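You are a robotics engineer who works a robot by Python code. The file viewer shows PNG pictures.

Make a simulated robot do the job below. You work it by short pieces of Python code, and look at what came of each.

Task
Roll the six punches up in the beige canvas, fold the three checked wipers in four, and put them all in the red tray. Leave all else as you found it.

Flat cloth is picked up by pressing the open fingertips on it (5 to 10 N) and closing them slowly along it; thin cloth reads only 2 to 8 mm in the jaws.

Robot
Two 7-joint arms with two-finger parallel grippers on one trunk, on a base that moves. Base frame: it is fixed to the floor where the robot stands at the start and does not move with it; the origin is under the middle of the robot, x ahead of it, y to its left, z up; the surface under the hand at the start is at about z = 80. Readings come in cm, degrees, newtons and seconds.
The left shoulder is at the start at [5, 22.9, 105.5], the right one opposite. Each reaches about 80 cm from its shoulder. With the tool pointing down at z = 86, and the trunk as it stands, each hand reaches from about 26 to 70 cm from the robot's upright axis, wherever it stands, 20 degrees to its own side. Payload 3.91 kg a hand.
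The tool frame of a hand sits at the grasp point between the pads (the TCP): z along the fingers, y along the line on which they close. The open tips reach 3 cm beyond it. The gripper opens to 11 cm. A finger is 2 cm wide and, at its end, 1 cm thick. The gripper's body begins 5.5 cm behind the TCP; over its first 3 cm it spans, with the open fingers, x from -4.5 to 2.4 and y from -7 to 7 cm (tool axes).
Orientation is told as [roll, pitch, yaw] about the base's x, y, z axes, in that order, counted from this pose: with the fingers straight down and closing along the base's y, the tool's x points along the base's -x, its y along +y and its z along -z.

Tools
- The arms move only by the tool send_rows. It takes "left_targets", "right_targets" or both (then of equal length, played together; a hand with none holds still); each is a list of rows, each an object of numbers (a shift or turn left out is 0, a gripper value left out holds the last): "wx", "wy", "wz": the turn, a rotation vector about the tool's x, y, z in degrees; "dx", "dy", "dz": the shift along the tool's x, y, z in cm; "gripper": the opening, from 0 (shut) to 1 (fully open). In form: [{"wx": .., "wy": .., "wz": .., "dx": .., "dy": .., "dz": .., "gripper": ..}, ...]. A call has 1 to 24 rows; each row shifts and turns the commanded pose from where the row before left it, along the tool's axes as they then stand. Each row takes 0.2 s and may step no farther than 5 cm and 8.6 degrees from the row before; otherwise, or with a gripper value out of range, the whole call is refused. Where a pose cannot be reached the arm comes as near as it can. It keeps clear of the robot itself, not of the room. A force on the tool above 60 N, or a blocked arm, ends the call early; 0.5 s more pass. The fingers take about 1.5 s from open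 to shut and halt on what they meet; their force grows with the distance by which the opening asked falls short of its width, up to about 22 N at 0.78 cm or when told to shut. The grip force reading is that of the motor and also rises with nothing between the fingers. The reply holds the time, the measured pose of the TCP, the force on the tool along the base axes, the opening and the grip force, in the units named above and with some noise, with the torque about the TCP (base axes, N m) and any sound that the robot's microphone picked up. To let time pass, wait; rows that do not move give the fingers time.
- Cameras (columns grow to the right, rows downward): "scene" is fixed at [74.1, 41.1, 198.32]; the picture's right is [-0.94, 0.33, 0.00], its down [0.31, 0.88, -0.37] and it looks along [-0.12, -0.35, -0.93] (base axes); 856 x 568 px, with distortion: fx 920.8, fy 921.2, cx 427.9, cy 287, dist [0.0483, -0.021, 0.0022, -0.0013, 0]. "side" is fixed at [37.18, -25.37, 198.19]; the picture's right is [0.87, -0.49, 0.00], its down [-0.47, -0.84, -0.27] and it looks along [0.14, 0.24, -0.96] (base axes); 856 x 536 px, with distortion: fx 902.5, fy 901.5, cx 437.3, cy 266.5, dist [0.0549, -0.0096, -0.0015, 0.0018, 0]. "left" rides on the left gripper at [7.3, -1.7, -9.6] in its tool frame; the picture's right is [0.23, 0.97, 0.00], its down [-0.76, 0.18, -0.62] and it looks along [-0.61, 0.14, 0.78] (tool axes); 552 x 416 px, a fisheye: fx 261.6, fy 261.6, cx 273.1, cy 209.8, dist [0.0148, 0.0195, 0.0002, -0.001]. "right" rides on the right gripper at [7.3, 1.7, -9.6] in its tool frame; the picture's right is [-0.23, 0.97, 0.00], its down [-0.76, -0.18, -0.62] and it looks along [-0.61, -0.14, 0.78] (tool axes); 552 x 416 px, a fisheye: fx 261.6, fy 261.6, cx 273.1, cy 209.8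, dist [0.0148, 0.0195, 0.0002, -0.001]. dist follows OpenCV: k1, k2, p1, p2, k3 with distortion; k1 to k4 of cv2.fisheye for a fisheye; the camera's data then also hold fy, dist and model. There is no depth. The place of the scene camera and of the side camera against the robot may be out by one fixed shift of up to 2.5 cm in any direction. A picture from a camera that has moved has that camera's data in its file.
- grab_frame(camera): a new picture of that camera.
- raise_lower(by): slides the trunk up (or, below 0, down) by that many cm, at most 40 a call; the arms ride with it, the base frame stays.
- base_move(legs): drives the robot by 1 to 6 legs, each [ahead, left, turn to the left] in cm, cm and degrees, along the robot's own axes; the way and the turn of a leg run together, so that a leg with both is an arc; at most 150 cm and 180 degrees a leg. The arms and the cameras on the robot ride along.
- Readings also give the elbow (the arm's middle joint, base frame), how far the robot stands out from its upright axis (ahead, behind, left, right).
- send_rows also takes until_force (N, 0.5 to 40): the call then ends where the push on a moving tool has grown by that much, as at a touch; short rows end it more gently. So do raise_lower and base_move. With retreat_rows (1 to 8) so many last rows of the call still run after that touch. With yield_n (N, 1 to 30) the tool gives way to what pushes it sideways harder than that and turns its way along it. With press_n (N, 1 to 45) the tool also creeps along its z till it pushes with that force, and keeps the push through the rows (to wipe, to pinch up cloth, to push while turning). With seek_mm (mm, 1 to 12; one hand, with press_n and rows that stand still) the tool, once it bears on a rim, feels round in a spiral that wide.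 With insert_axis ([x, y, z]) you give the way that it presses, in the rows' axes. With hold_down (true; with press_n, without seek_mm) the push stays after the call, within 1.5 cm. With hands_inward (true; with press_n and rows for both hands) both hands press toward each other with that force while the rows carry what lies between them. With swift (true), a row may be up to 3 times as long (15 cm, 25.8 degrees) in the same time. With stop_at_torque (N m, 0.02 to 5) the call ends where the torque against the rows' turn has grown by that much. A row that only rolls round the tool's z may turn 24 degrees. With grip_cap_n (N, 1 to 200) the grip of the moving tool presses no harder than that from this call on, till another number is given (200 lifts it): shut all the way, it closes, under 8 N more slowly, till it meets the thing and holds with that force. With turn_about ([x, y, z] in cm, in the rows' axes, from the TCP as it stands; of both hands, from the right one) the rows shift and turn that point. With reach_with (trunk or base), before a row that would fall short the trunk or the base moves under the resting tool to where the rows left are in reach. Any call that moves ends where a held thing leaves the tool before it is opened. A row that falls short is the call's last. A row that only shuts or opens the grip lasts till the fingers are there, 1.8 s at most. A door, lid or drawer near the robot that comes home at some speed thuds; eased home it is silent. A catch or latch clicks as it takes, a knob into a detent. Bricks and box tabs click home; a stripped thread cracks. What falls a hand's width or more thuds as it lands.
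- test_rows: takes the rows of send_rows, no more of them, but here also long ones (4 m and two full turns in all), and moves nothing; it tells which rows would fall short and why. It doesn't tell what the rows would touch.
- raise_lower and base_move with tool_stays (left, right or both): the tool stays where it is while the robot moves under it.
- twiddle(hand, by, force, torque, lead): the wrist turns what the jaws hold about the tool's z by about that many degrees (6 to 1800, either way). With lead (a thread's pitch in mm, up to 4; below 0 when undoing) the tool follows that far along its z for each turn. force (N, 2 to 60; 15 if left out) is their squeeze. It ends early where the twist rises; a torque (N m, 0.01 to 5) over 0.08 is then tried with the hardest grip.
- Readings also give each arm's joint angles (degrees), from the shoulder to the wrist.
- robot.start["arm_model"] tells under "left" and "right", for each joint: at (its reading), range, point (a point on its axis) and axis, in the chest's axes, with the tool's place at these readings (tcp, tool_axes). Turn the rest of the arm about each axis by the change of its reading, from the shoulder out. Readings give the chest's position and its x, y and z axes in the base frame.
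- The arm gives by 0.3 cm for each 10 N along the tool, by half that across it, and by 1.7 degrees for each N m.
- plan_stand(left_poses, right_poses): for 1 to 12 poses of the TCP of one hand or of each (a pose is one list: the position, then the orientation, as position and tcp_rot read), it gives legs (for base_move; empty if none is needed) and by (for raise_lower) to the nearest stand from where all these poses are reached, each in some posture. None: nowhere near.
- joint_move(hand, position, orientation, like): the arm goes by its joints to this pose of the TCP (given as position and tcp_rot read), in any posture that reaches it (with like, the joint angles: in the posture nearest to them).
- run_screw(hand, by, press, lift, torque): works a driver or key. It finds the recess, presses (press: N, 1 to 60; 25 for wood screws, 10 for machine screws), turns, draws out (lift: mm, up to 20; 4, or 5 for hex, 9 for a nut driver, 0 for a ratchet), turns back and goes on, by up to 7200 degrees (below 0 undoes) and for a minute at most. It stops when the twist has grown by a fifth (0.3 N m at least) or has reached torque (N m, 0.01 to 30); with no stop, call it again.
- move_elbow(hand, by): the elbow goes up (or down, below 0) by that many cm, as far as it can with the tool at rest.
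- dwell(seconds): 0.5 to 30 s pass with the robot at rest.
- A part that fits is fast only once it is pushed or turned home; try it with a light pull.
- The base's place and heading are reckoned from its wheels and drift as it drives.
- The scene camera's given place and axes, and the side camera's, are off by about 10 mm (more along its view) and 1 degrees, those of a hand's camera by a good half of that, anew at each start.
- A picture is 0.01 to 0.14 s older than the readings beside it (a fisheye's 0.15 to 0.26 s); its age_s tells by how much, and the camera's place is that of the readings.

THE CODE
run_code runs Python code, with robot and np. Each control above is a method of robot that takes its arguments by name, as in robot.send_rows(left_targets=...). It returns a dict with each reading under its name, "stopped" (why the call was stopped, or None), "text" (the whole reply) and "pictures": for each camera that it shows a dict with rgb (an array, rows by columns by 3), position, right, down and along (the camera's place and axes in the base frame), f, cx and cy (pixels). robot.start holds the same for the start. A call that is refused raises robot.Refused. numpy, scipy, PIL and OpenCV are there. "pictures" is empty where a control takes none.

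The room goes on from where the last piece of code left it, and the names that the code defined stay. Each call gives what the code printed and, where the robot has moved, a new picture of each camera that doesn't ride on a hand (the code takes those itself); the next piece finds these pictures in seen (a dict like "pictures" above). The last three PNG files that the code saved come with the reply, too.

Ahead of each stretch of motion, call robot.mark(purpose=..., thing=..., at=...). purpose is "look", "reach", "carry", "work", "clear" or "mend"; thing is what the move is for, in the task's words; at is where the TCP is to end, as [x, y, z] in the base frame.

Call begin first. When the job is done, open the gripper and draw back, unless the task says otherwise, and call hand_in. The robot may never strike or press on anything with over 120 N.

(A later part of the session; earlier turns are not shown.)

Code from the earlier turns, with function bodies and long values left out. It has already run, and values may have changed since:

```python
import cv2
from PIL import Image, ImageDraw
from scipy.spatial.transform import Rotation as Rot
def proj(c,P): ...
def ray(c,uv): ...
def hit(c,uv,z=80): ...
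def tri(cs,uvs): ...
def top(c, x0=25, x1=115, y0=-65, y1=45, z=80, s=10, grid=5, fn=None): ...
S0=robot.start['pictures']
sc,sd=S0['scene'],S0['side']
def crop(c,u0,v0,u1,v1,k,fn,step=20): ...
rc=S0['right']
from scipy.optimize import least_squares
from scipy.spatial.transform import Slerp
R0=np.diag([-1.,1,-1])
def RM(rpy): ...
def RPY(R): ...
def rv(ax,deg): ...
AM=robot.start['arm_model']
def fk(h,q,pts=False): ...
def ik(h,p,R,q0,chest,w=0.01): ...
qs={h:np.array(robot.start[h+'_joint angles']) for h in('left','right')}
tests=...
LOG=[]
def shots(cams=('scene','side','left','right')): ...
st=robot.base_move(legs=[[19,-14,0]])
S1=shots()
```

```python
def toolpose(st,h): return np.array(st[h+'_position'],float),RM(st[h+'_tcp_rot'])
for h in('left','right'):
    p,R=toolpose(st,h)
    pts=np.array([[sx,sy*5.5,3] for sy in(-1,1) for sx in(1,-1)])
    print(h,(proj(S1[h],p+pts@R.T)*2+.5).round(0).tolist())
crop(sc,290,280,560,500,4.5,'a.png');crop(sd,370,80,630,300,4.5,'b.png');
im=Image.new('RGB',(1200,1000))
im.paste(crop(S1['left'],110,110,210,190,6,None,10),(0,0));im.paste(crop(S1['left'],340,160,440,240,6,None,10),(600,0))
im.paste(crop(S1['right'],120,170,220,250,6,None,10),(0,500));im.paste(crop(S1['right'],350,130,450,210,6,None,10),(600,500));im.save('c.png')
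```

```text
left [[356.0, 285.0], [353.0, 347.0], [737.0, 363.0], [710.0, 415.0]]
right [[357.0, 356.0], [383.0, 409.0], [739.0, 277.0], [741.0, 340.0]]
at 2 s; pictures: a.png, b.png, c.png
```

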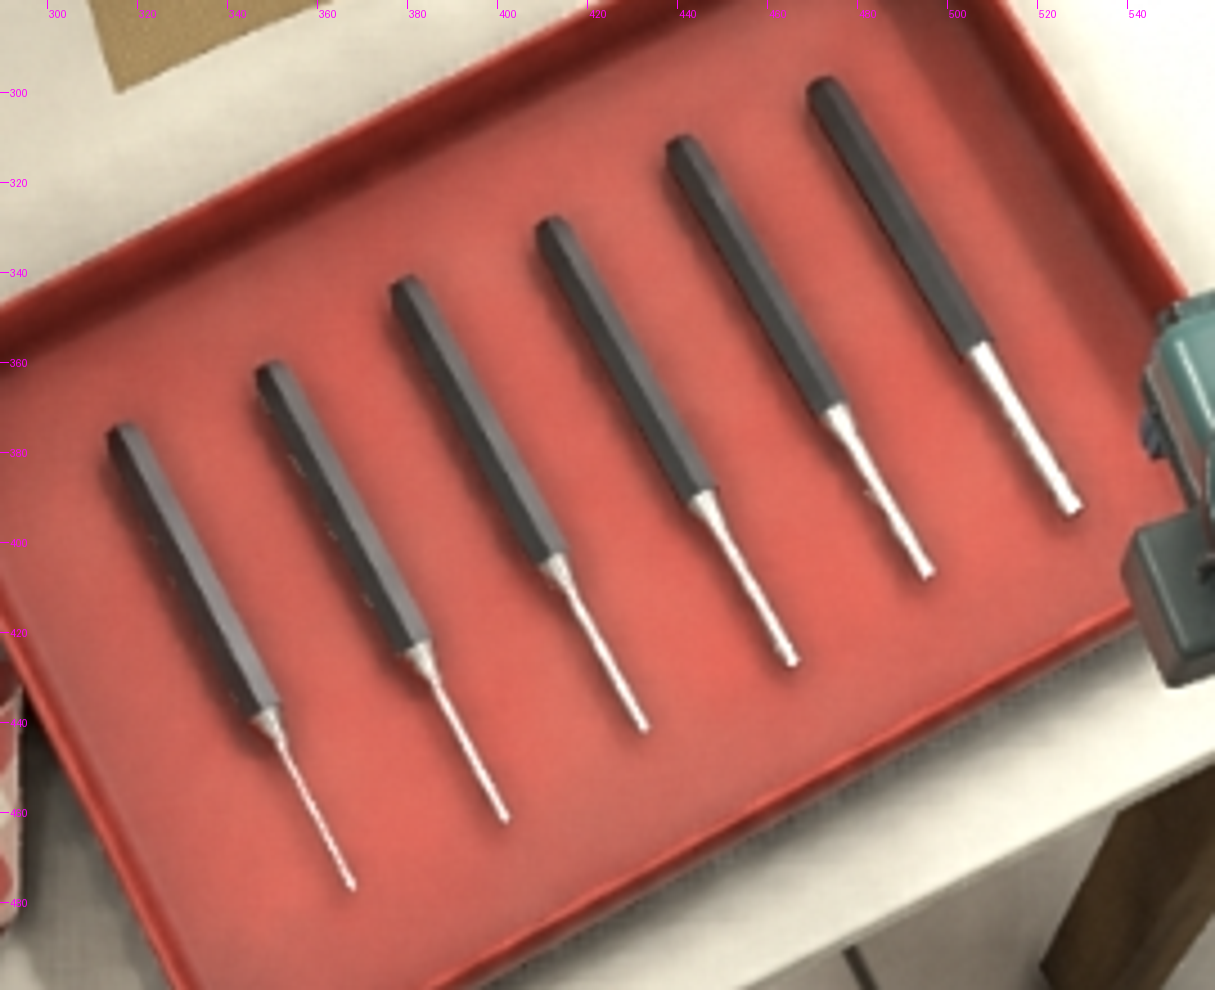

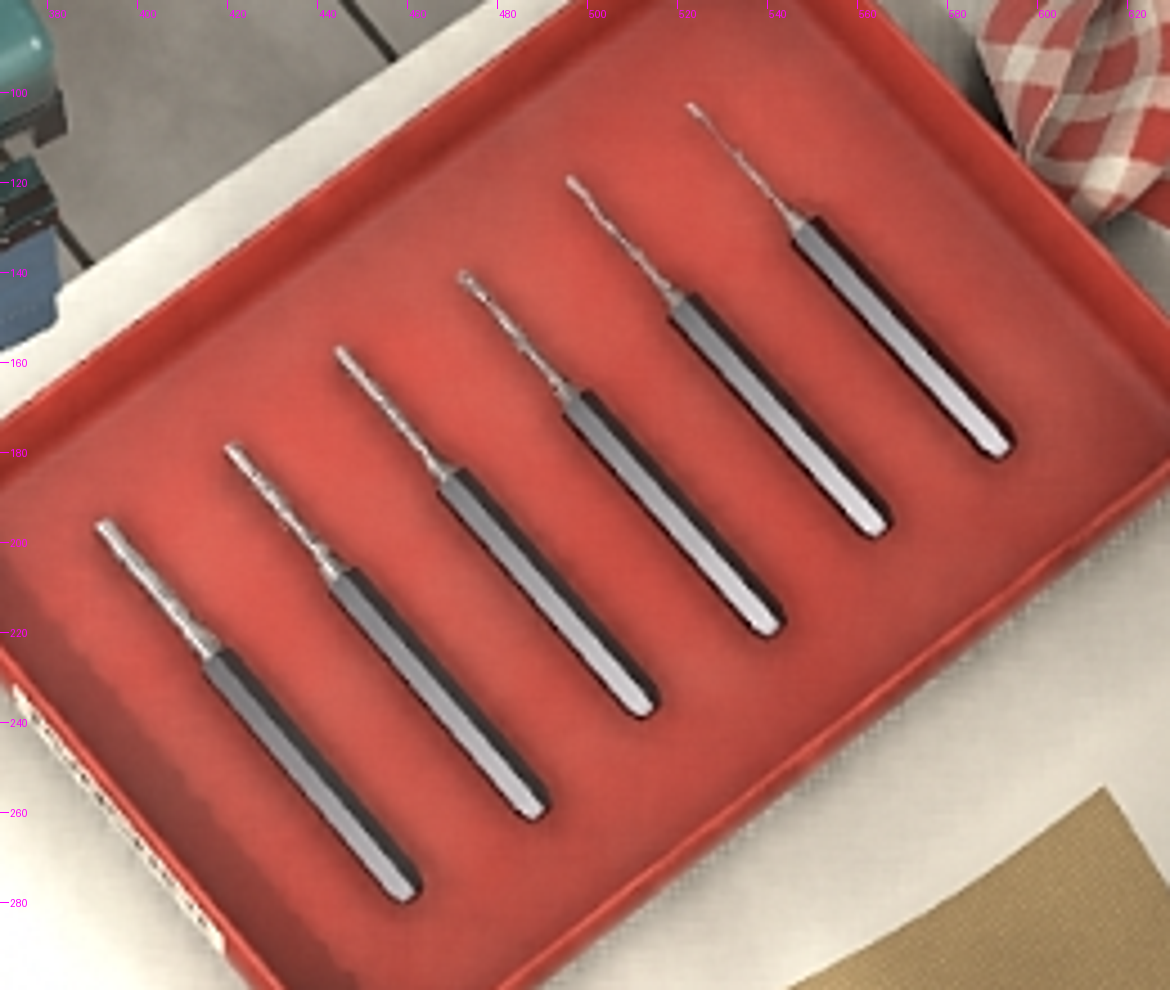

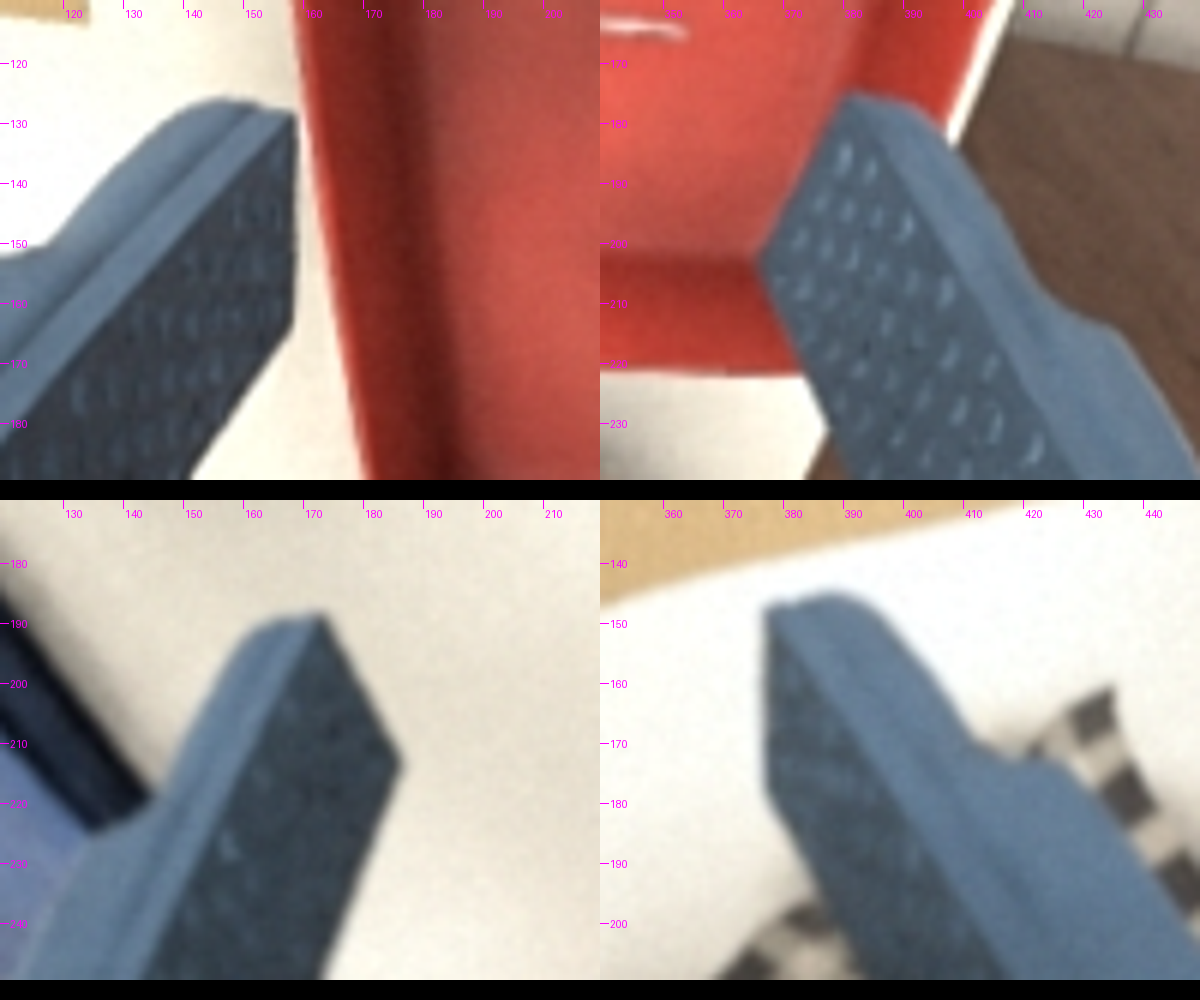

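```python
def D(u,v): return ((u+.5)/2-.5,(v+.5)/2-.5)
def Cs(u,v): return (290+u/4.5-.5,280+v/4.5-.5)
def Cd(u,v): return (370+u/4.5-.5,80+v/4.5-.5)
VIEW={'scene':('scene',S0['scene'],None),'side':('side',S0['side'],None),
 'l0':('left',S0['left'],0),'r0':('right',S0['right'],0),'l1':('left',S1['left'],1),'r1':('right',S1['right'],1)}
OBS=[]
def add(n,**k):
    for v,uv in k.items(): OBS.append((n,v,np.array(uv,float)))
add('Cnl',scene=(501.5,221),side=(444.5,373),r0=D(743,138))
add('Cnr',scene=(422.8,77),r0=D(358,265))
add('Cfl',scene=(315.5,299.8),side=(614.8,254.3),r0=D(779,460),l1=D(249,228),r1=D(959,240))
add('Cfr',side=(744,412),r0=D(511,526),r1=D(636,324))
add('K1',scene=(258.3,264.3),side=(683,280.3),r0=D(699,520),l1=D(151,308),r1=(435,160.5))
add('K2',side=(792.3,327.3),r0=D(594,585),r1=D(725,434))
add('B1',scene=(353.3,88.2),side=(647,515),r0=D(389,389),r1=D(506,77))
add('B2',r0=D(196,394),r1=D(216,111))
add('R1',scene=(250.2,419),side=(642,135.2),l1=D(452,448))
scp=[((820,80),(1075,511)),((678,139),(929,575)),((548,219),(794,664)),((403,279),(645,731)),((268,364),(506,822)),((120,426),(353,889))]
sdp=[((412,895),(100,520)),((540,814),(228,444)),((649,711),(338,347)),((775,631),(462,272)),((882,532),(569,178)),((1006,454),(690,104))]
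for i in range(6):
    add('b%d'%(i+1),scene=Cs(*scp[i][0]),side=Cd(*sdp[i][0])); add('t%d'%(i+1),scene=Cs(*scp[i][1]),side=Cd(*sdp[i][1]))
for n,uv in dict(b1=(126,210),t1=(375,190),b2=(141,285),t2=(374,279),t3=(389,356),t4=(391,422),t5=(405,475),b6=(226,505),t6=(408,520)).items(): add(n,l0=D(*uv))
for n,uv in dict(b3=(431,29),t3=(778,67),b4=(420,131),t4=(750,161),b5=(430,228),t5=(737,252),b6=(425,313),t6=(709,330)).items(): add(n,l1=D(*uv))
for n,uv in dict(b1=(885,244),t1=(1041,202),b2=(882,302),t2=(1033,257),b3=(889,351)).items(): add(n,r0=D(*uv))
for n,uv in dict(b6=(1052,268),b5=(1060,216),b4=(1062,161)).items(): add(n,r1=D(*uv))
TIPS={'left':[(159,128.5),(158.3,164),(380,174.5),(366,203)],'right':[(173.5,188),(187,213.5),(377,147),(377.3,178.5)]}
TIPC={h:(S1[h],toolpose(st,h)) for h in TIPS}
FLAT=['Cnl','Cnr','Cfl','Cfr']
def corr(c,x):
    # x: shift and turn in the camera's own axes
    A=np.array([c['right'],c['down'],c['along']]).T
    U,_,V=np.linalg.svd(A);A=U@V
    B=A@Rot.from_rotvec(np.radians(x[3:6])).as_matrix()
    d=dict(c);d['position']=c['position']+A@x[:3];d['right'],d['down'],d['along']=B.T
    return d
def mv(c,t,r):
    Q=Rot.from_rotvec(np.radians(r)).as_matrix();d=dict(c);d['position']=c['position']+t
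    for k in('right','down','along'): d[k]=Q@c[k]
    return d
ZT=None
def solve(verbose=True):
    global CAL,PTS,ZTAB,VC
    names=sorted({o[0] for o in OBS}); hv=[v for v in VIEW if VIEW[v][2] is not None]
    P0=[]
    for n in names:
        o=[x for x in OBS if x[0]==n]; P0.append(hit(VIEW[o[0][1]][1],[o[0][2]],80.5)[0])
    nb=24+3+3+6*len(hv)
    x0=np.r_[np.zeros(nb),np.ravel(P0)]
    def unpack(x):
        cal={k:x[6*i:6*i+6] for i,k in enumerate(['scene','side','left','right'])}
        b=x[24:27];zt=80+x[27];tz=3+x[28];tw=1+x[29];vc={}
        for v,(k,c,ep) in VIEW.items():
            c=corr(c,cal[k])
            if ep is not None:
                e=x[30+6*hv.index(v):][:6];c=mv(c,e[:3],e[3:])
                if ep==0:
                    q=rv([0,0,1],b[2]+1e-9); c=mv(c,q@c['position']-c['position']+[b[0],b[1],0],[0,0,b[2]])
            vc[v]=c
        return cal,b,zt,tz,tw,vc,dict(zip(names,x[nb:].reshape(-1,3)))
    def f(x):
        cal,b,zt,tz,tw,vc,P=unpack(x);r=[]
        for v in VIEW:
            o=[a for a in OBS if a[1]==v]
            if o: r.append(((proj(vc[v],[P[a[0]] for a in o])-[a[2] for a in o])/(0.6 if VIEW[v][2] is None else 0.7)).ravel())
        for h in TIPS:
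            c,(p,R)=TIPC[h];pts=np.array([[sx*tw,sy*5.495,tz] for sy in(-1,1) for sx in(1,-1)])
            r.append(((proj(corr(c,cal[h]),p+pts@R.T)-TIPS[h])/0.7).ravel())
        for k in('scene','side'): r.append(cal[k]/[2,2,2.5,1,1,1])
        for k in('left','right'): r.append(cal[k]/[.5,.5,1,.6,.6,.6])
        r.append(b/[.6,.6,.4]);r.append([(zt-80)/1 if ZT is None else (zt-ZT)/.1,(tz-3)/.15,(tw-1)/.1])
        r.append((x[30:nb].reshape(-1,6)/[.2,.2,.2,.25,.25,.25]).ravel())
        r.append([(P[n][2]-zt-.15)/.08 for n in FLAT])
        zs=[P[n][2] for n in names if n[0] in 'bt']; r.append((np.array(zs)-np.mean(zs))/.1)
        return np.concatenate(r)
    s=least_squares(f,x0,loss='soft_l1',f_scale=2)
    CAL,b,ZTAB,tz,tw,VC,PTS=unpack(s.x)
    if verbose:
        print('cost',s.cost,len(s.fun),'base',b.round(2),'zt',ZTAB,'tip',tz,tw)
        for k in CAL: print(k,CAL[k].round(2))
        for v in hv: print(v,s.x[30+6*hv.index(v):][:6].round(2))
        for n in names: print(n,PTS[n].round(2),[(a[1],round(float(np.linalg.norm(proj(VC[a[1]],PTS[n])-a[2])),1)) for a in OBS if a[0]==n])
solve()
```

```text
cost 24.738800540004817 244 base [-0.44  0.12  0.07] zt 79.47632108162338 tip 2.9195693202092468 0.9466554143458167
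scene [ 0.9   1.27 -0.21 -1.   -1.02 -0.09]
side [-0.89 -0.99  1.11  0.59  0.01 -0.26]
left [0.04 0.23 2.19 0.16 0.28 0.34]
right [ 0.01 -0.8   0.81 -0.9  -0.15 -0.15]
l0 [-0.05  0.01 -0.01  0.06  0.07 -0.16]
r0 [-0.    0.01  0.18 -0.12 -0.13  0.14]
l1 [-0.01 -0.09 -0.18  0.06  0.02 -0.09]
r1 [ 0.06  0.04  0.04 -0.03 -0.1  -0.  ]
B1 [ 61.28 -34.51  79.35] [('scene', 0.3), ('side', 0.3), ('r0', 0.7), ('r1', 0.5)]
B2 [ 56.82 -52.35  79.98] [('r0', 0.1), ('r1', 0.1)]
Cfl [76.15 -3.74 79.67] [('scene', 0.1), ('side', 0.5), ('r0', 0.4), ('l1', 0.6), ('r1', 0.2)]
Cfr [ 79.16 -29.77  79.59] [('side', 0.1), ('r0', 1.1), ('r1', 0.5)]
Cnl [47.95 -6.57 79.61] [('scene', 0.3), ('side', 0.5), ('r0', 0.5)]
Cnr [ 50.83 -32.64  79.63] [('scene', 0.3), ('r0', 0.3)]
K1 [ 82.14 -11.35  79.81] [('scene', 0.1), ('side', 0.7), ('r0', 1.1), ('l1', 0.2), ('r1', 0.4)]
K2 [ 91.15 -23.6   79.5 ] [('side', 0.1), ('r0', 0.8), ('r1', 0.3)]
R1 [88.8   9.35 79.87] [('scene', 0.3), ('side', 0.3), ('l1', 0.4)]
b1 [55.99  3.3  80.79] [('scene', 0.0), ('side', 0.2), ('l0', 0.1), ('r0', 0.4)]
b2 [60.63  3.64 80.77] [('scene', 0.2), ('side', 0.1), ('l0', 0.2), ('r0', 0.4)]
b3 [65.15  4.85 80.81] [('scene', 0.5), ('side', 0.3), ('l1', 0.6), ('r0', 0.2)]
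b4 [69.77  5.19 80.85] [('scene', 0.2), ('side', 0.2), ('l1', 0.3), ('r1', 0.4)]
b5 [74.3   6.35 80.8 ] [('scene', 0.1), ('side', 0.3), ('l1', 0.4), ('r1', 0.2)]
b6 [78.94  6.71 80.84] [('scene', 0.0), ('side', 0.5), ('l0', 0.6), ('l1', 0.2), ('r1', 0.3)]
t1 [53.53 18.26 80.88] [('scene', 0.4), ('side', 0.5), ('l0', 0.2), ('r0', 0.2)]
t2 [58.19 18.61 80.86] [('scene', 0.2), ('side', 0.0), ('l0', 0.1), ('r0', 0.4)]
t3 [62.68 19.77 80.87] [('scene', 0.2), ('side', 0.3), ('l0', 0.2), ('l1', 0.5)]
t4 [67.34 20.14 80.83] [('scene', 0.3), ('side', 0.2), ('l0', 0.4), ('l1', 0.4)]
t5 [71.86 21.28 80.78] [('scene', 0.3), ('side', 0.2), ('l0', 0.5), ('l1', 0.2)]
t6 [76.49 21.65 80.74] [('scene', 0.3), ('side', 0.2), ('l0', 0.2), ('l1', 0.3)]
at 2 s; pictures: none, as the robot has not moved
```

```python
np.set_printoptions(suppress=True,precision=2,linewidth=160)
ST=st
def cam(c,name): return corr(c,CAL[name])
def look(cams=('scene','side','left','right')):
    return {k:cam(v,k) for k,v in shots(cams).items()}
def pose(h): return toolpose(ST,h)
def ori(yaw=0,tilt=0,toward=0):
    # fingers lean by tilt so that they point toward the heading 'toward'
    t=np.radians(toward); return rv([np.sin(t),-np.cos(t),0],tilt+1e-9)@RM([0,0,yaw])
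def seg(a,b,n,g0=None,g1=None):
    s=Slerp([0,1],Rot.from_matrix([a[1],b[1]]))
    return [(a[0]+(b[0]-a[0])*t,s(t).as_matrix(),None if g1 is None else (g1 if g0 is None else g0+(g1-g0)*t)) for t in np.arange(1,n+1)/n]
def path(h,wps,step=4.0,rstep=8.0,n=None,start=None,blend=0):
    # wps: (p,R or None,gap cm or None); returns evenly timed poses along a corner-rounded line
    p,R=start if start is not None else pose(h)
    P=[p];Rs=[R];G=[None]
    for w in wps:
        P.append(np.array(w[0],float));Rs.append(Rs[-1] if len(w)<2 or w[1] is None else w[1]);G.append(w[2] if len(w)>2 else None)
    c=[max(np.linalg.norm(P[i+1]-P[i])/step,np.degrees(Rot.from_matrix(Rs[i].T@Rs[i+1]).magnitude())/rstep,1e-3) for i in range(len(wps))]
    T=np.r_[0,np.cumsum(c)]; n=max(n or 0,int(np.ceil(T[-1]-1e-6)),1)
    ts=np.minimum(np.arange(1,n+1)/n*T[-1],T[-1]); sl=Slerp(T,Rot.from_matrix(Rs)); P=np.array(P)
    f=lambda t:np.array([np.interp(t,T,P[:,k]) for k in range(3)])
    out=[]
    for t in ts:
        b=min(blend,t,T[-1]-t)
        q=np.mean([f(t+u*b) for u in np.linspace(-1,1,9)],0)
        i=min(np.searchsorted(T,t-1e-9),len(T)-1)
        g=[x for x in G[:i+1] if x is not None]
        out.append((q,sl(t).as_matrix(),g[-1] if g else None))
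    return out
def rows(h,ps,start=None):
    p,R=start if start is not None else pose(h);out=[]
    for q,Q,g in ps:
        d=R.T@(q-p);w=np.degrees(Rot.from_matrix(R.T@Q).as_rotvec())
        r=dict(dx=d[0],dy=d[1],dz=d[2],wx=w[0],wy=w[1],wz=w[2]);r={k:round(float(v),4) for k,v in r.items()}
        if g is not None: r['gripper']=float(np.clip(g/11,0,1))
        out.append(r);p,R=q,Q
    return out
def brief(s,hs=('left','right')):
    for h in hs: print(' ',h[0],np.round(s[h+'_position'],2),np.round(s[h+'_tcp_rot'],1),'F',np.round(s[h+'_force'],1),'gap',s[h+'_finger_gap'],'gf',s[h+'_gripper_force'],'elb',np.round(s[h+'_elbow'],0))
    extra=[l for l in s['text'].split('\n') if not l.startswith(('clock','left_','right_','trunk travel','robot x','stands out','chest '))]
    if s['stopped'] or extra: print('  !',s['stopped'],extra)
def send(left=None,right=None,quiet=False,**kw):
    global ST
    a={}
    if left is not None: a['left_targets']=left
    if right is not None: a['right_targets']=right
    n=max(len(v) for v in a.values())
    for k in a: a[k]=list(a[k])+[{}]*(n-len(a[k]))
    for i in range(0,n,24):
        ST=robot.send_rows(**{k:v[i:i+24] for k,v in a.items()},**kw);LOG.append(ST['text'])
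        if ST['stopped']: break
    if not quiet or ST['stopped']: brief(ST,[k[:-8] for k in a])
    return ST
def plan(left=None,right=None,**k):
    ps={h:path(h,w,**k) for h,w in(('left',left),('right',right)) if w is not None}
    n=max(len(v) for v in ps.values());k=dict(k);k['n']=n
    return {h:rows(h,path(h,w,**k)) for h,w in(('left',left),('right',right)) if w is not None}
def go(left=None,right=None,step=4.0,rstep=8.0,blend=0,n=None,**kw):
    return send(**plan(left,right,step=step,rstep=rstep,blend=blend,n=n),**kw)
def test(left=None,right=None,**k):
    r=plan(left,right,**k); t=robot.test_rows(**{h+'_targets':v[:24] for h,v in r.items()}); print(len(list(r.values())[0]),t['text'])
def elbow(h,p,R):
    ch=np.array(ST['chest position']);q,e,a=ik(h,np.array(p),R,np.array(ST[h+'_joint angles']),ch)
    return q.round(0),round(e,1),(fk(h,q,True)[2][3]+ch).round(0)
PB=[PTS['b%d'%i] for i in range(1,7)];PT=[PTS['t%d'%i] for i in range(1,7)]
PG=[b+(t-b)/np.linalg.norm(t-b)*5.4 for b,t in zip(PB,PT)]
print(np.array(PG),[np.degrees(np.arctan2(*(t-b)[[1,0]]))-90 for b,t in zip(PB,PT)])
Rp=ori(-80.7);Rc=ori(-84)
print(elbow('right',(55,-41,97),Rc),elbow('right',(53,-29,83),Rc))
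test(left=[((*PG[0][:2],88),Rp,3.2)],right=[((55,-41,97),Rc,5)])
```

```text
[[55.12  8.63 80.82]
 [59.76  8.97 80.8 ]
 [64.27 10.18 80.83]
 [68.9  10.52 80.84]
 [73.43 11.68 80.8 ]
 [78.07 12.04 80.8 ]] [np.float64(9.319049682466343), np.float64(9.278357906383533), np.float64(9.401435110081223), np.float64(9.231802859384928), np.float64(9.307350365826721), np.float64(9.303837147085915)]
(array([ 125.,   64., -109.,  122.,  -71.,   93.,  -40.]), np.float64(0.0), array([ 37., -65., 114.])) (array([ 101.,   44., -109.,  128.,  -91.,   76.,  -13.]), np.float64(0.0), array([ 47., -58., 109.]))
11 every row is in reach
at 2 s; pictures: scene, side
```

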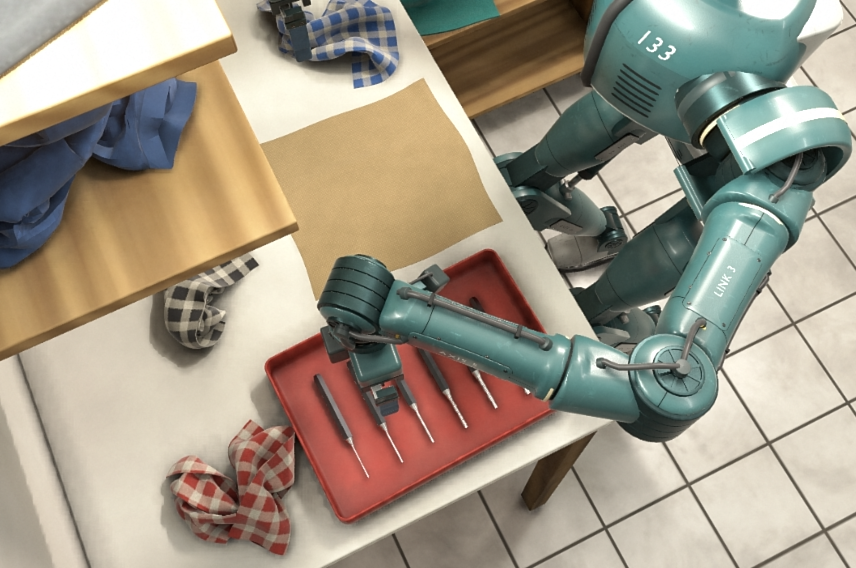

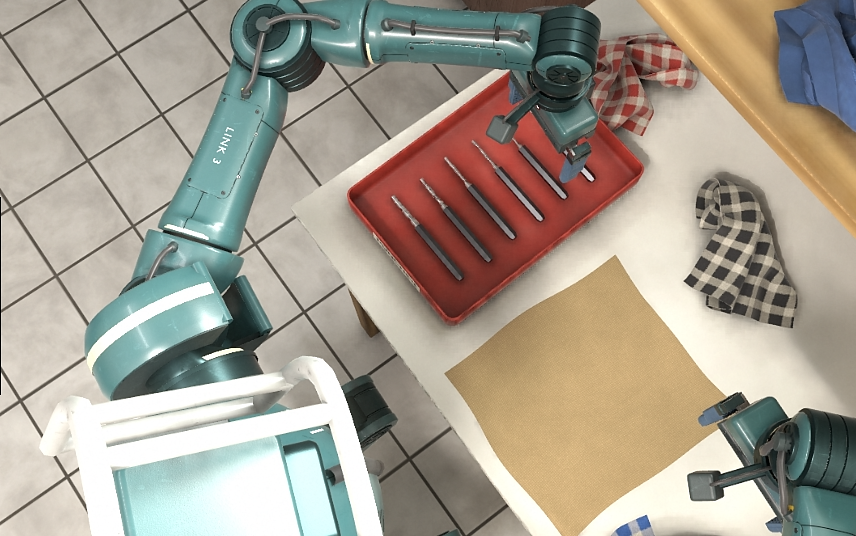

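```python
def persp(c,target,fov=60,W=700,H=700,up=(0,0,1),fn=None):
    a=np.array(target,float)-c['position'];a/=np.linalg.norm(a)
    r=np.cross(a,up);r/=np.linalg.norm(r);d=np.cross(a,r);f=W/2/np.tan(np.radians(fov/2))
    U,V=np.meshgrid((np.arange(W)-W/2+.5)/f,(np.arange(H)-H/2+.5)/f)
    uv=proj(c,c['position']+a+U[...,None]*r+V[...,None]*d).astype(np.float32)
    im=cv2.remap(c['rgb'],uv[...,0],uv[...,1],cv2.INTER_CUBIC)
    v=dict(rgb=im,position=c['position'],right=r,down=d,along=a,f=f,fy=f,cx=W/2-.5,cy=H/2-.5,dist=np.zeros(5),model='radial')
    if fn: Image.fromarray(im).save(fn)
    return v
a=persp(VC['r0'],(48,-66,84),60);b=persp(VC['r1'],(48,-66,84),60)
Image.fromarray(np.hstack([a['rgb'],b['rgb']])).save('a.png')
```

```text
at 2 s; pictures: a.png
```

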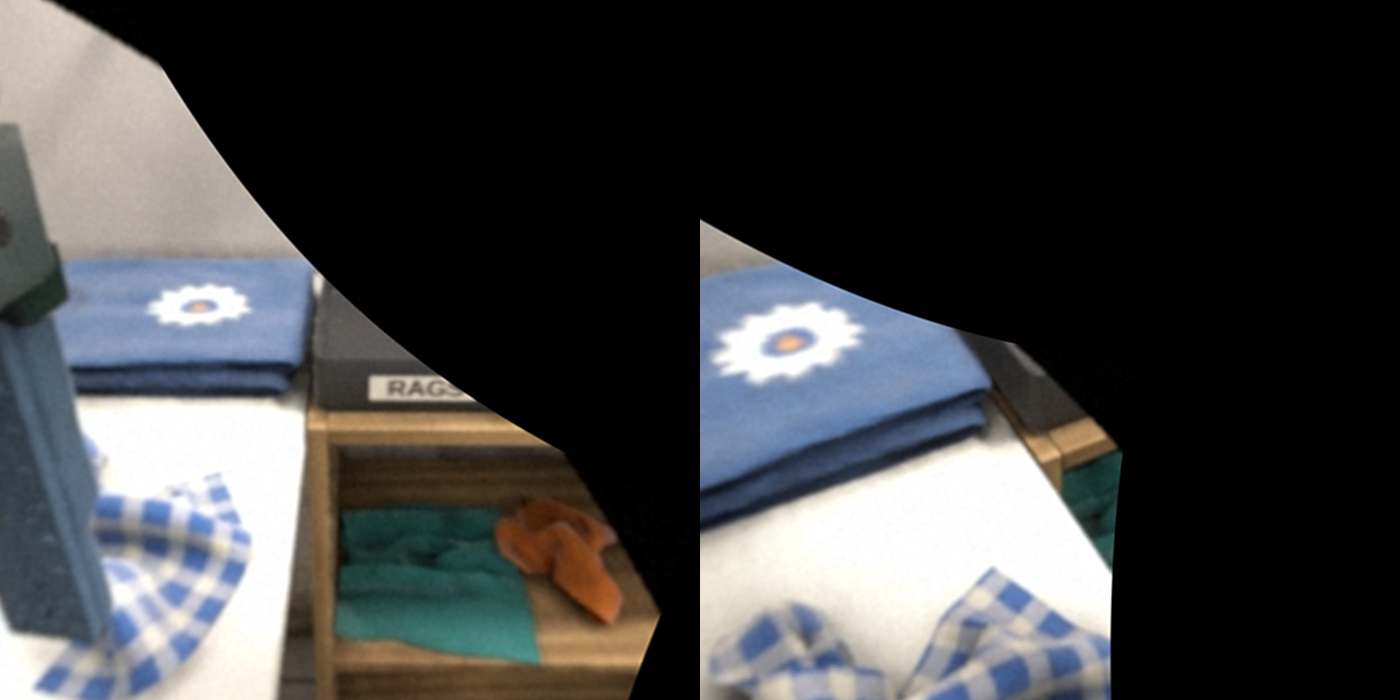

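```python
robot.mark(purpose='reach',thing='punch 1',at=[*PG[0][:2],83.3])
go(left=[((*PG[0][:2],87),Rp,3.2)],right=[((56,-41,97),Rc,5)])
V=look()
def show(V,h,fn,marks=(),k=2):
    c=V[h];im=Image.fromarray(c['rgb']).resize((c['rgb'].shape[1]*k,c['rgb'].shape[0]*k),Image.LANCZOS);d=ImageDraw.Draw(im)
    for m in marks:
        u,v=(proj(c,m)+.5)*k-.5;d.ellipse([u-3,v-3,u+3,v+3],outline=(0,255,0))
    im.save(fn)
show(V,'left','l.png',PB+PT+PG);show(V,'right','r.png',[PTS['B1'],PTS['B2'],PTS['Cnr']])
```

```text
l [55.13  8.61 87.03] [  0.1   0.1 -80.9] F [ 0.2 -0.2  0. ] gap 3.22 gf 0.0 elb [ 40.  35. 107.]
  r [ 56.05 -41.03  96.97] [  0.2  -0.1 -84.1] F [0.1 0.1 0. ] gap 5.03 gf 0.0 elb [ 37. -64. 115.]
  ! None ["left joints allow a turn about the tool's z of: [150.0, -190.0]", "right joints allow a turn about the tool's z of: [220.0, -130.0]"]
at 5 s; pictures: scene, side, l.png, r.png
```

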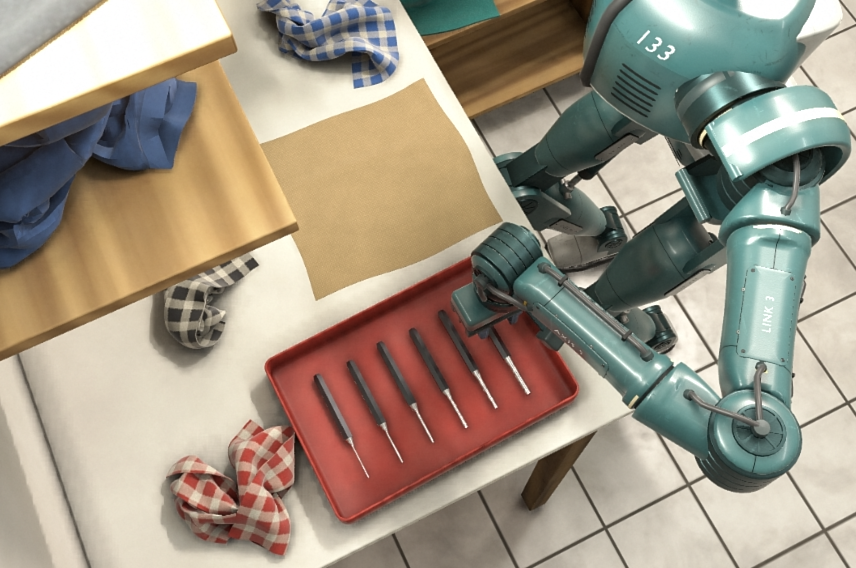

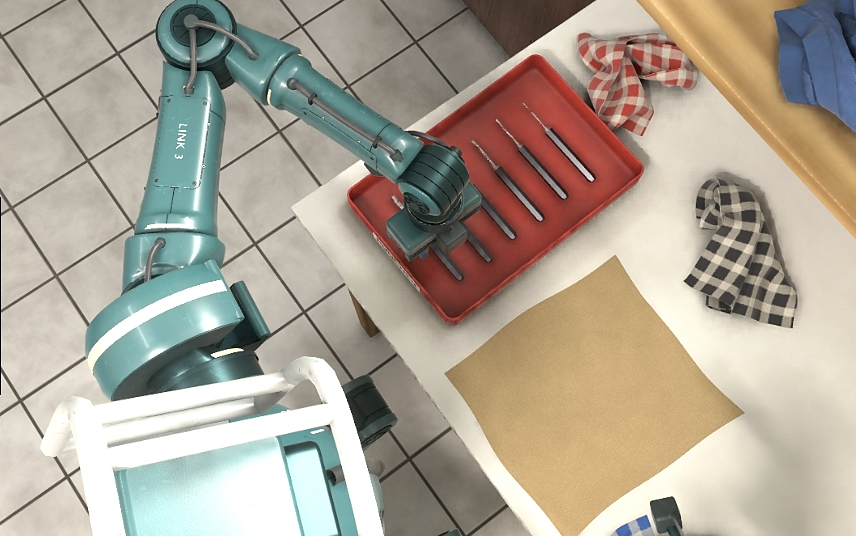

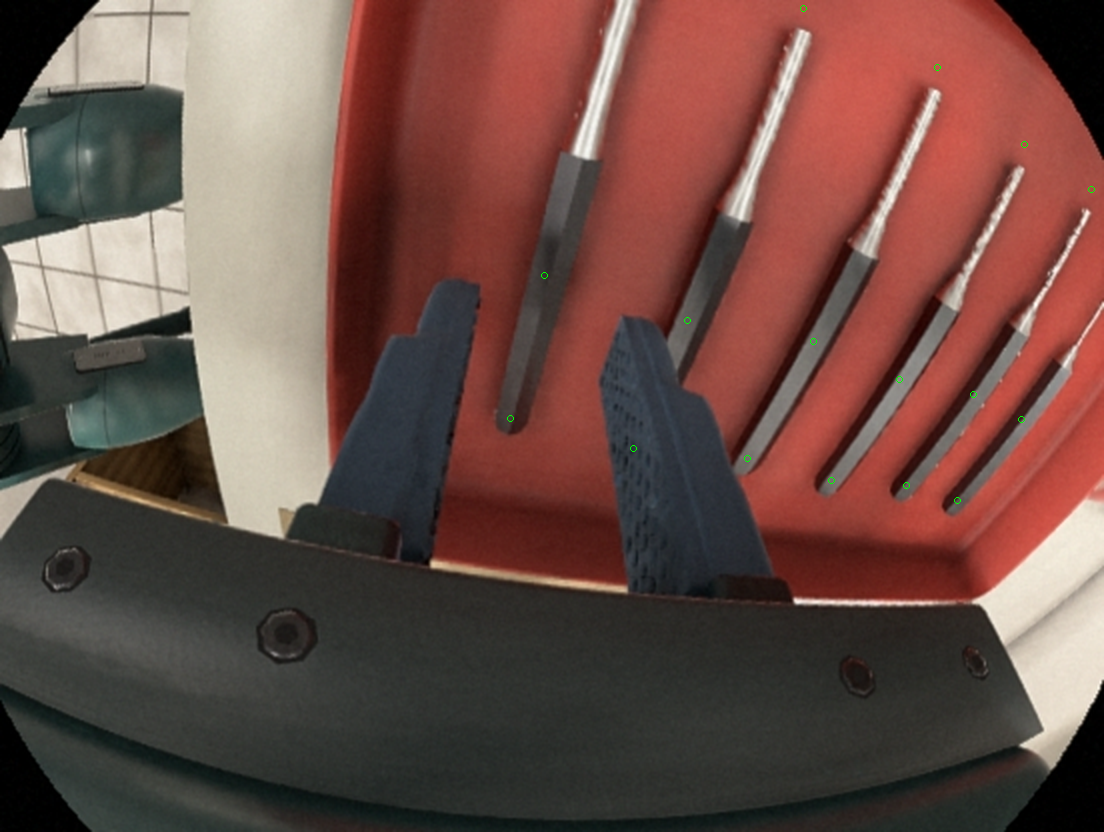

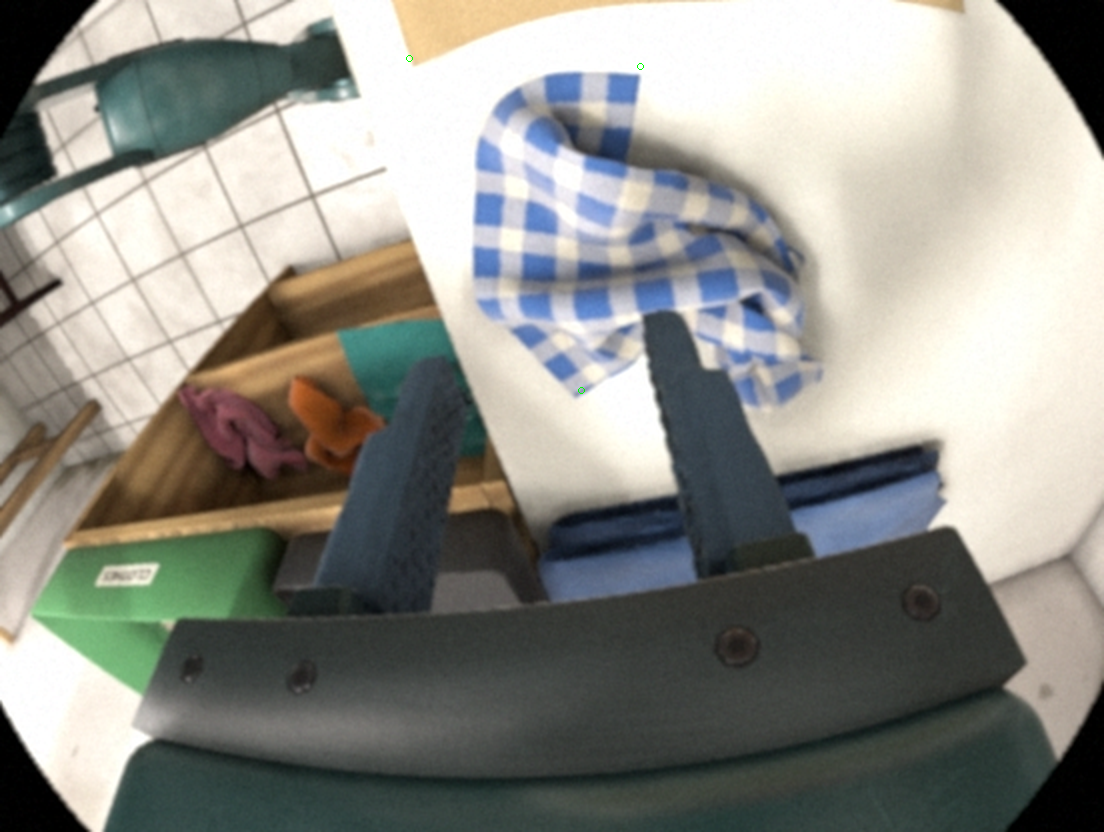

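```python
S2=shots(('left','right'))
VIEW['l2']=('left',S2['left'],1);VIEW['r2']=('right',S2['right'],1)
for n,uv in dict(t2=(802,32),t3=(935,91),t4=(1019,167),t5=(1087,210),b1=(509,428),b3=(742,470),b4=(826,492),b5=(901,496),b6=(952,510)).items(): add(n,l2=D(*uv))
for n,uv in dict(B1=(639,74),B2=(577,398),Cnr=(414,66),Cfr=(964,12)).items(): add(n,r2=D(*uv))
solve()
PB=[PTS['b%d'%i] for i in range(1,7)];PT=[PTS['t%d'%i] for i in range(1,7)]
PG=[b+(t-b)/np.linalg.norm(t-b)*5.4 for b,t in zip(PB,PT)];print(np.array(PG))
```

```text
cost 35.42903388488983 282 base [-0.32  0.05 -0.1 ] zt 79.44751329184484 tip 2.9171724063666984 0.94631878680502
scene [ 0.72  1.14  0.24 -0.96 -1.01  0.09]
side [-1.11 -0.91  1.43  0.55  0.21 -0.08]
left [0.07 0.22 2.18 0.1  0.18 0.26]
right [ 0.02 -0.74  0.81 -0.63 -0.2  -0.23]
l0 [-0.06 -0.05 -0.11  0.12  0.11 -0.22]
r0 [ 0.02  0.06  0.18 -0.16 -0.23  0.12]
l1 [ 0.06 -0.35 -0.27  0.01  0.02 -0.27]
r1 [ 0.09 -0.07  0.07 -0.12 -0.12 -0.26]
l2 [-0.09  0.25  0.04 -0.01  0.19  0.25]
r2 [-0.01  0.09  0.1   0.14 -0.04  0.36]
B1 [ 61.2  -34.66  79.43] [('scene', 0.3), ('side', 0.5), ('r0', 1.0), ('r1', 0.2), ('r2', 0.5)]
B2 [ 56.66 -52.5   80.18] [('r0', 0.3), ('r1', 0.2), ('r2', 0.4)]
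Cfl [76.17 -4.05 79.66] [('scene', 0.2), ('side', 0.5), ('r0', 0.5), ('l1', 0.7), ('r1', 0.4)]
Cfr [ 79.1  -30.06  79.55] [('side', 0.2), ('r0', 1.1), ('r1', 0.3), ('r2', 0.6)]
Cnl [48.03 -6.77 79.59] [('scene', 0.2), ('side', 0.5), ('r0', 0.5)]
Cnr [ 50.87 -32.85  79.59] [('scene', 0.4), ('r0', 0.2), ('r2', 0.5)]
K1 [ 82.12 -11.66  79.83] [('scene', 0.1), ('side', 0.7), ('r0', 1.1), ('l1', 0.2), ('r1', 0.4)]
K2 [ 91.11 -23.91  79.42] [('side', 0.1), ('r0', 0.7), ('r1', 0.3)]
R1 [88.82  8.96 79.89] [('scene', 0.3), ('side', 0.4), ('l1', 0.3)]
b1 [56.05  3.05 80.77] [('scene', 0.3), ('side', 0.4), ('l0', 0.3), ('r0', 0.1), ('l2', 0.7)]
b2 [60.71  3.36 80.77] [('scene', 0.2), ('side', 0.1), ('l0', 0.1), ('r0', 0.4)]
b3 [65.21  4.55 80.81] [('scene', 0.5), ('side', 0.2), ('l1', 0.8), ('r0', 0.2), ('l2', 0.2)]
b4 [69.83  4.89 80.87] [('scene', 0.3), ('side', 0.4), ('l1', 0.3), ('r1', 0.4), ('l2', 0.2)]
b5 [74.36  6.04 80.82] [('scene', 0.2), ('side', 0.4), ('l1', 0.3), ('r1', 0.3), ('l2', 0.4)]
b6 [78.98  6.39 80.84] [('scene', 0.1), ('side', 0.6), ('l0', 0.5), ('l1', 0.2), ('r1', 0.3), ('l2', 0.6)]
t1 [53.68 17.96 80.88] [('scene', 0.5), ('side', 0.4), ('l0', 0.2), ('r0', 0.2)]
t2 [58.31 18.3  80.85] [('scene', 0.2), ('side', 0.1), ('l0', 0.1), ('r0', 0.4), ('l2', 0.1)]
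t3 [62.82 19.43 80.86] [('scene', 0.1), ('side', 0.3), ('l0', 0.2), ('l1', 0.5), ('l2', 0.2)]
t4 [67.46 19.76 80.82] [('scene', 0.6), ('side', 0.0), ('l0', 0.4), ('l1', 0.5), ('l2', 0.6)]
t5 [71.96 20.89 80.8 ] [('scene', 0.5), ('side', 0.1), ('l0', 0.5), ('l1', 0.3), ('l2', 0.5)]
t6 [76.58 21.26 80.74] [('scene', 0.3), ('side', 0.2), ('l0', 0.2), ('l1', 0.4)]
[[55.2   8.39 80.81]
 [59.85  8.69 80.8 ]
 [64.36  9.89 80.83]
 [68.98 10.23 80.85]
 [73.5  11.37 80.81]
 [78.12 11.72 80.8 ]]
at 5 s; pictures: none, as the robot has not moved
```

```python
def brief(s,hs=('left','right')):
    for h in hs: print(' ',h[0],np.round(s[h+'_position'],2),np.round(s[h+'_tcp_rot'],1),'F',np.round(s[h+'_force'],1),'gap',s[h+'_finger_gap'],'gf',s[h+'_gripper_force'],'elb',np.round(s[h+'_elbow'],0))
    extra=[l for l in s['text'].split('\n') if not l.startswith(('clock','left_','right_','trunk travel','robot x','stands out','chest ','left joints','right joints'))]
    if s['stopped'] or extra: print('  !',s['stopped'],extra)
g=PG[0]+[0.08,-0.1,0]
r=rows('left',path('left',[((g[0],g[1],84.2),Rp),],step=1.5))+[{'dz':0.25}]*7
send(left=r,until_force=3)
print(ST['text'])
```

```text
l [55.27  8.27 83.53] [  0.1   0.2 -80.7] F [0.  0.3 0.7] gap 3.18 gf 0.0 elb [ 41.  34. 106.]
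  ! stopped in row 7 (left hand): the force on the tool changed by as much as was asked; the commanded pose now lies on the row's line, as far along as the tool got ["stopped in row 7 (left hand): the force on the tool changed by as much as was asked; the commanded pose now lies on the row's line, as far along as the tool got"]
clock: 7.2
left_position: [55.27, 8.27, 83.53]
left_tcp_rot: [0.1, 0.2, -80.7]
left_force: [0.0, 0.3, 0.7]
left_torque: [0.04, 0.03, 0.02]
left_finger_gap: 3.18
left_gripper_force: 0.0
left_joint angles: [91.7, 60.8, -98.1, 125.6, 86.7, -84.3, -15.9]
left_elbow: [40.69, 34.32, 105.69]
right_position: [56.03, -41.02, 97.0]
right_tcp_rot: [0.1, -0.2, -83.8]
right_force: [0.2, 0.1, 0.0]
right_torque: [-0.01, 0.03, 0.0]
right_finger_gap: 5.03
right_gripper_force: 0.1
right_joint angles: [127.7, 62.8, -112.9, 120.4, -70.3, 91.5, -41.6]
right_elbow: [37.12, -64.3, 114.61]
left joints allow a turn about the tool's z of: [150.0, -180.0]
trunk travel left (down, up): [-27.5, 22.8]
robot x, y, heading: [18.93, -14.06, 0.1]
stands out: [43.0, 30.0, 55.0, 56.0]
chest position: [18.97, -14.74, 105.5]
chest axes: [[1.0, 0.0022, 0.0001], [-0.0022, 1.0, 0.0], [-0.0001, 0.0, 1.0]]
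stopped in row 7 (left hand): the force on the tool changed by as much as was asked; the commanded pose now lies on the row's line, as far along as the tool got
at 7 s; pictures: scene, side
```

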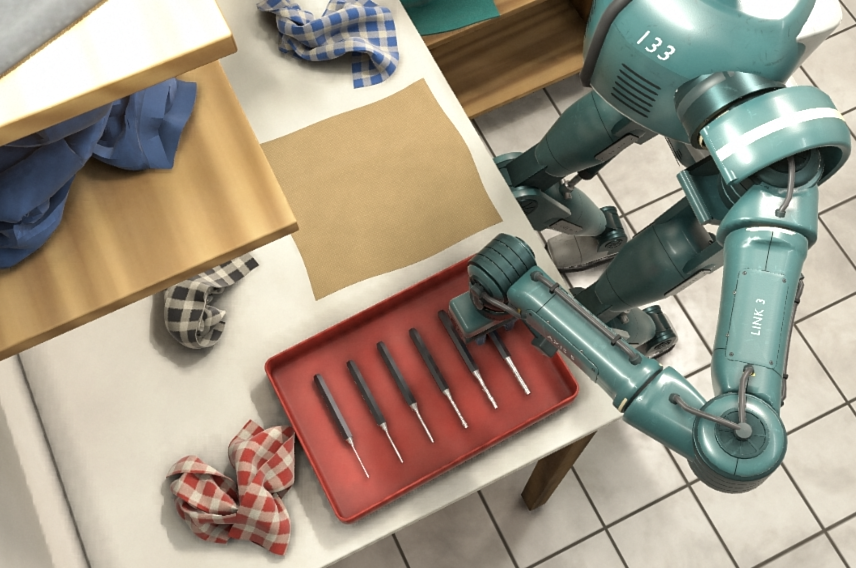

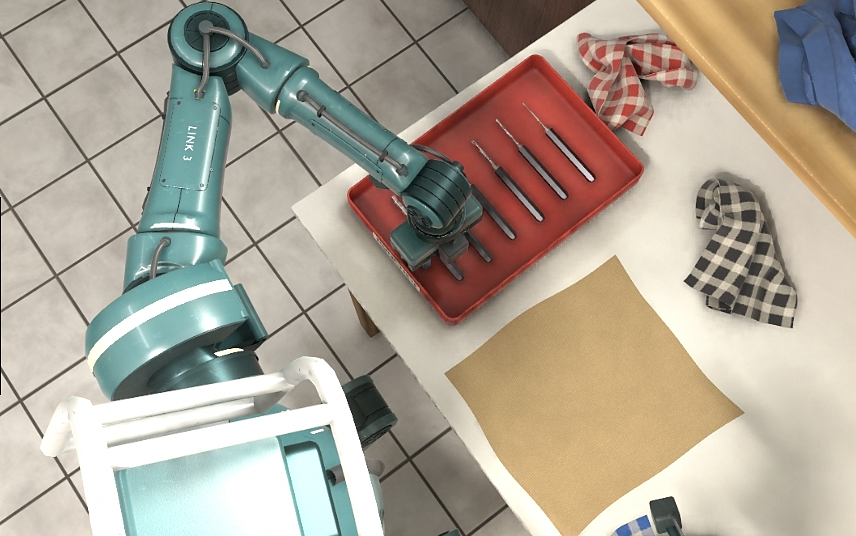

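```python
sv=np.array([np.cos(np.radians(6)),np.sin(np.radians(6)),0]);av=np.array([-sv[1],sv[0],0]);up=np.array([0,0,1.])
H=np.array([58.5,-18.8,0]);GP=H-2.1*av
def at(p,z): return np.array([p[0],p[1],z],float)
send(left=[{'dz':-0.06,'gripper':0.2},{'gripper':0.0}])
V=look(('left',));show(V,'left','l.png')
if 0.7<ST['left_finger_gap']<1.5:
    d=GP-1.25*sv
    robot.mark(purpose='carry',thing='punch 1 onto the canvas',at=list(at(d,83.2)))
    p,_=pose('left')
    go(left=[(at(p,90),Rp),(at(d+[0,8,0],90),Rc),(at(d,87),Rc),(at(d,84.3),Rc)],blend=1.0)
    V=look(('left',));show(V,'left','l2.png')
```

```text
l [55.29  8.29 83.56] [ -0.1  -0.3 -80.7] F [ 0.6 -0.1  0.3] gap 1.18 gf 21.8 elb [ 41.  34. 106.]
  l [ 57.52 -21.01  84.21] [  0.    0.4 -83.9] F [-0.2 -0.2 -0.9] gap 1.18 gf 21.9 elb [ 55.   9. 107.]
at 11 s; pictures: scene, side, l.png, l2.png
```

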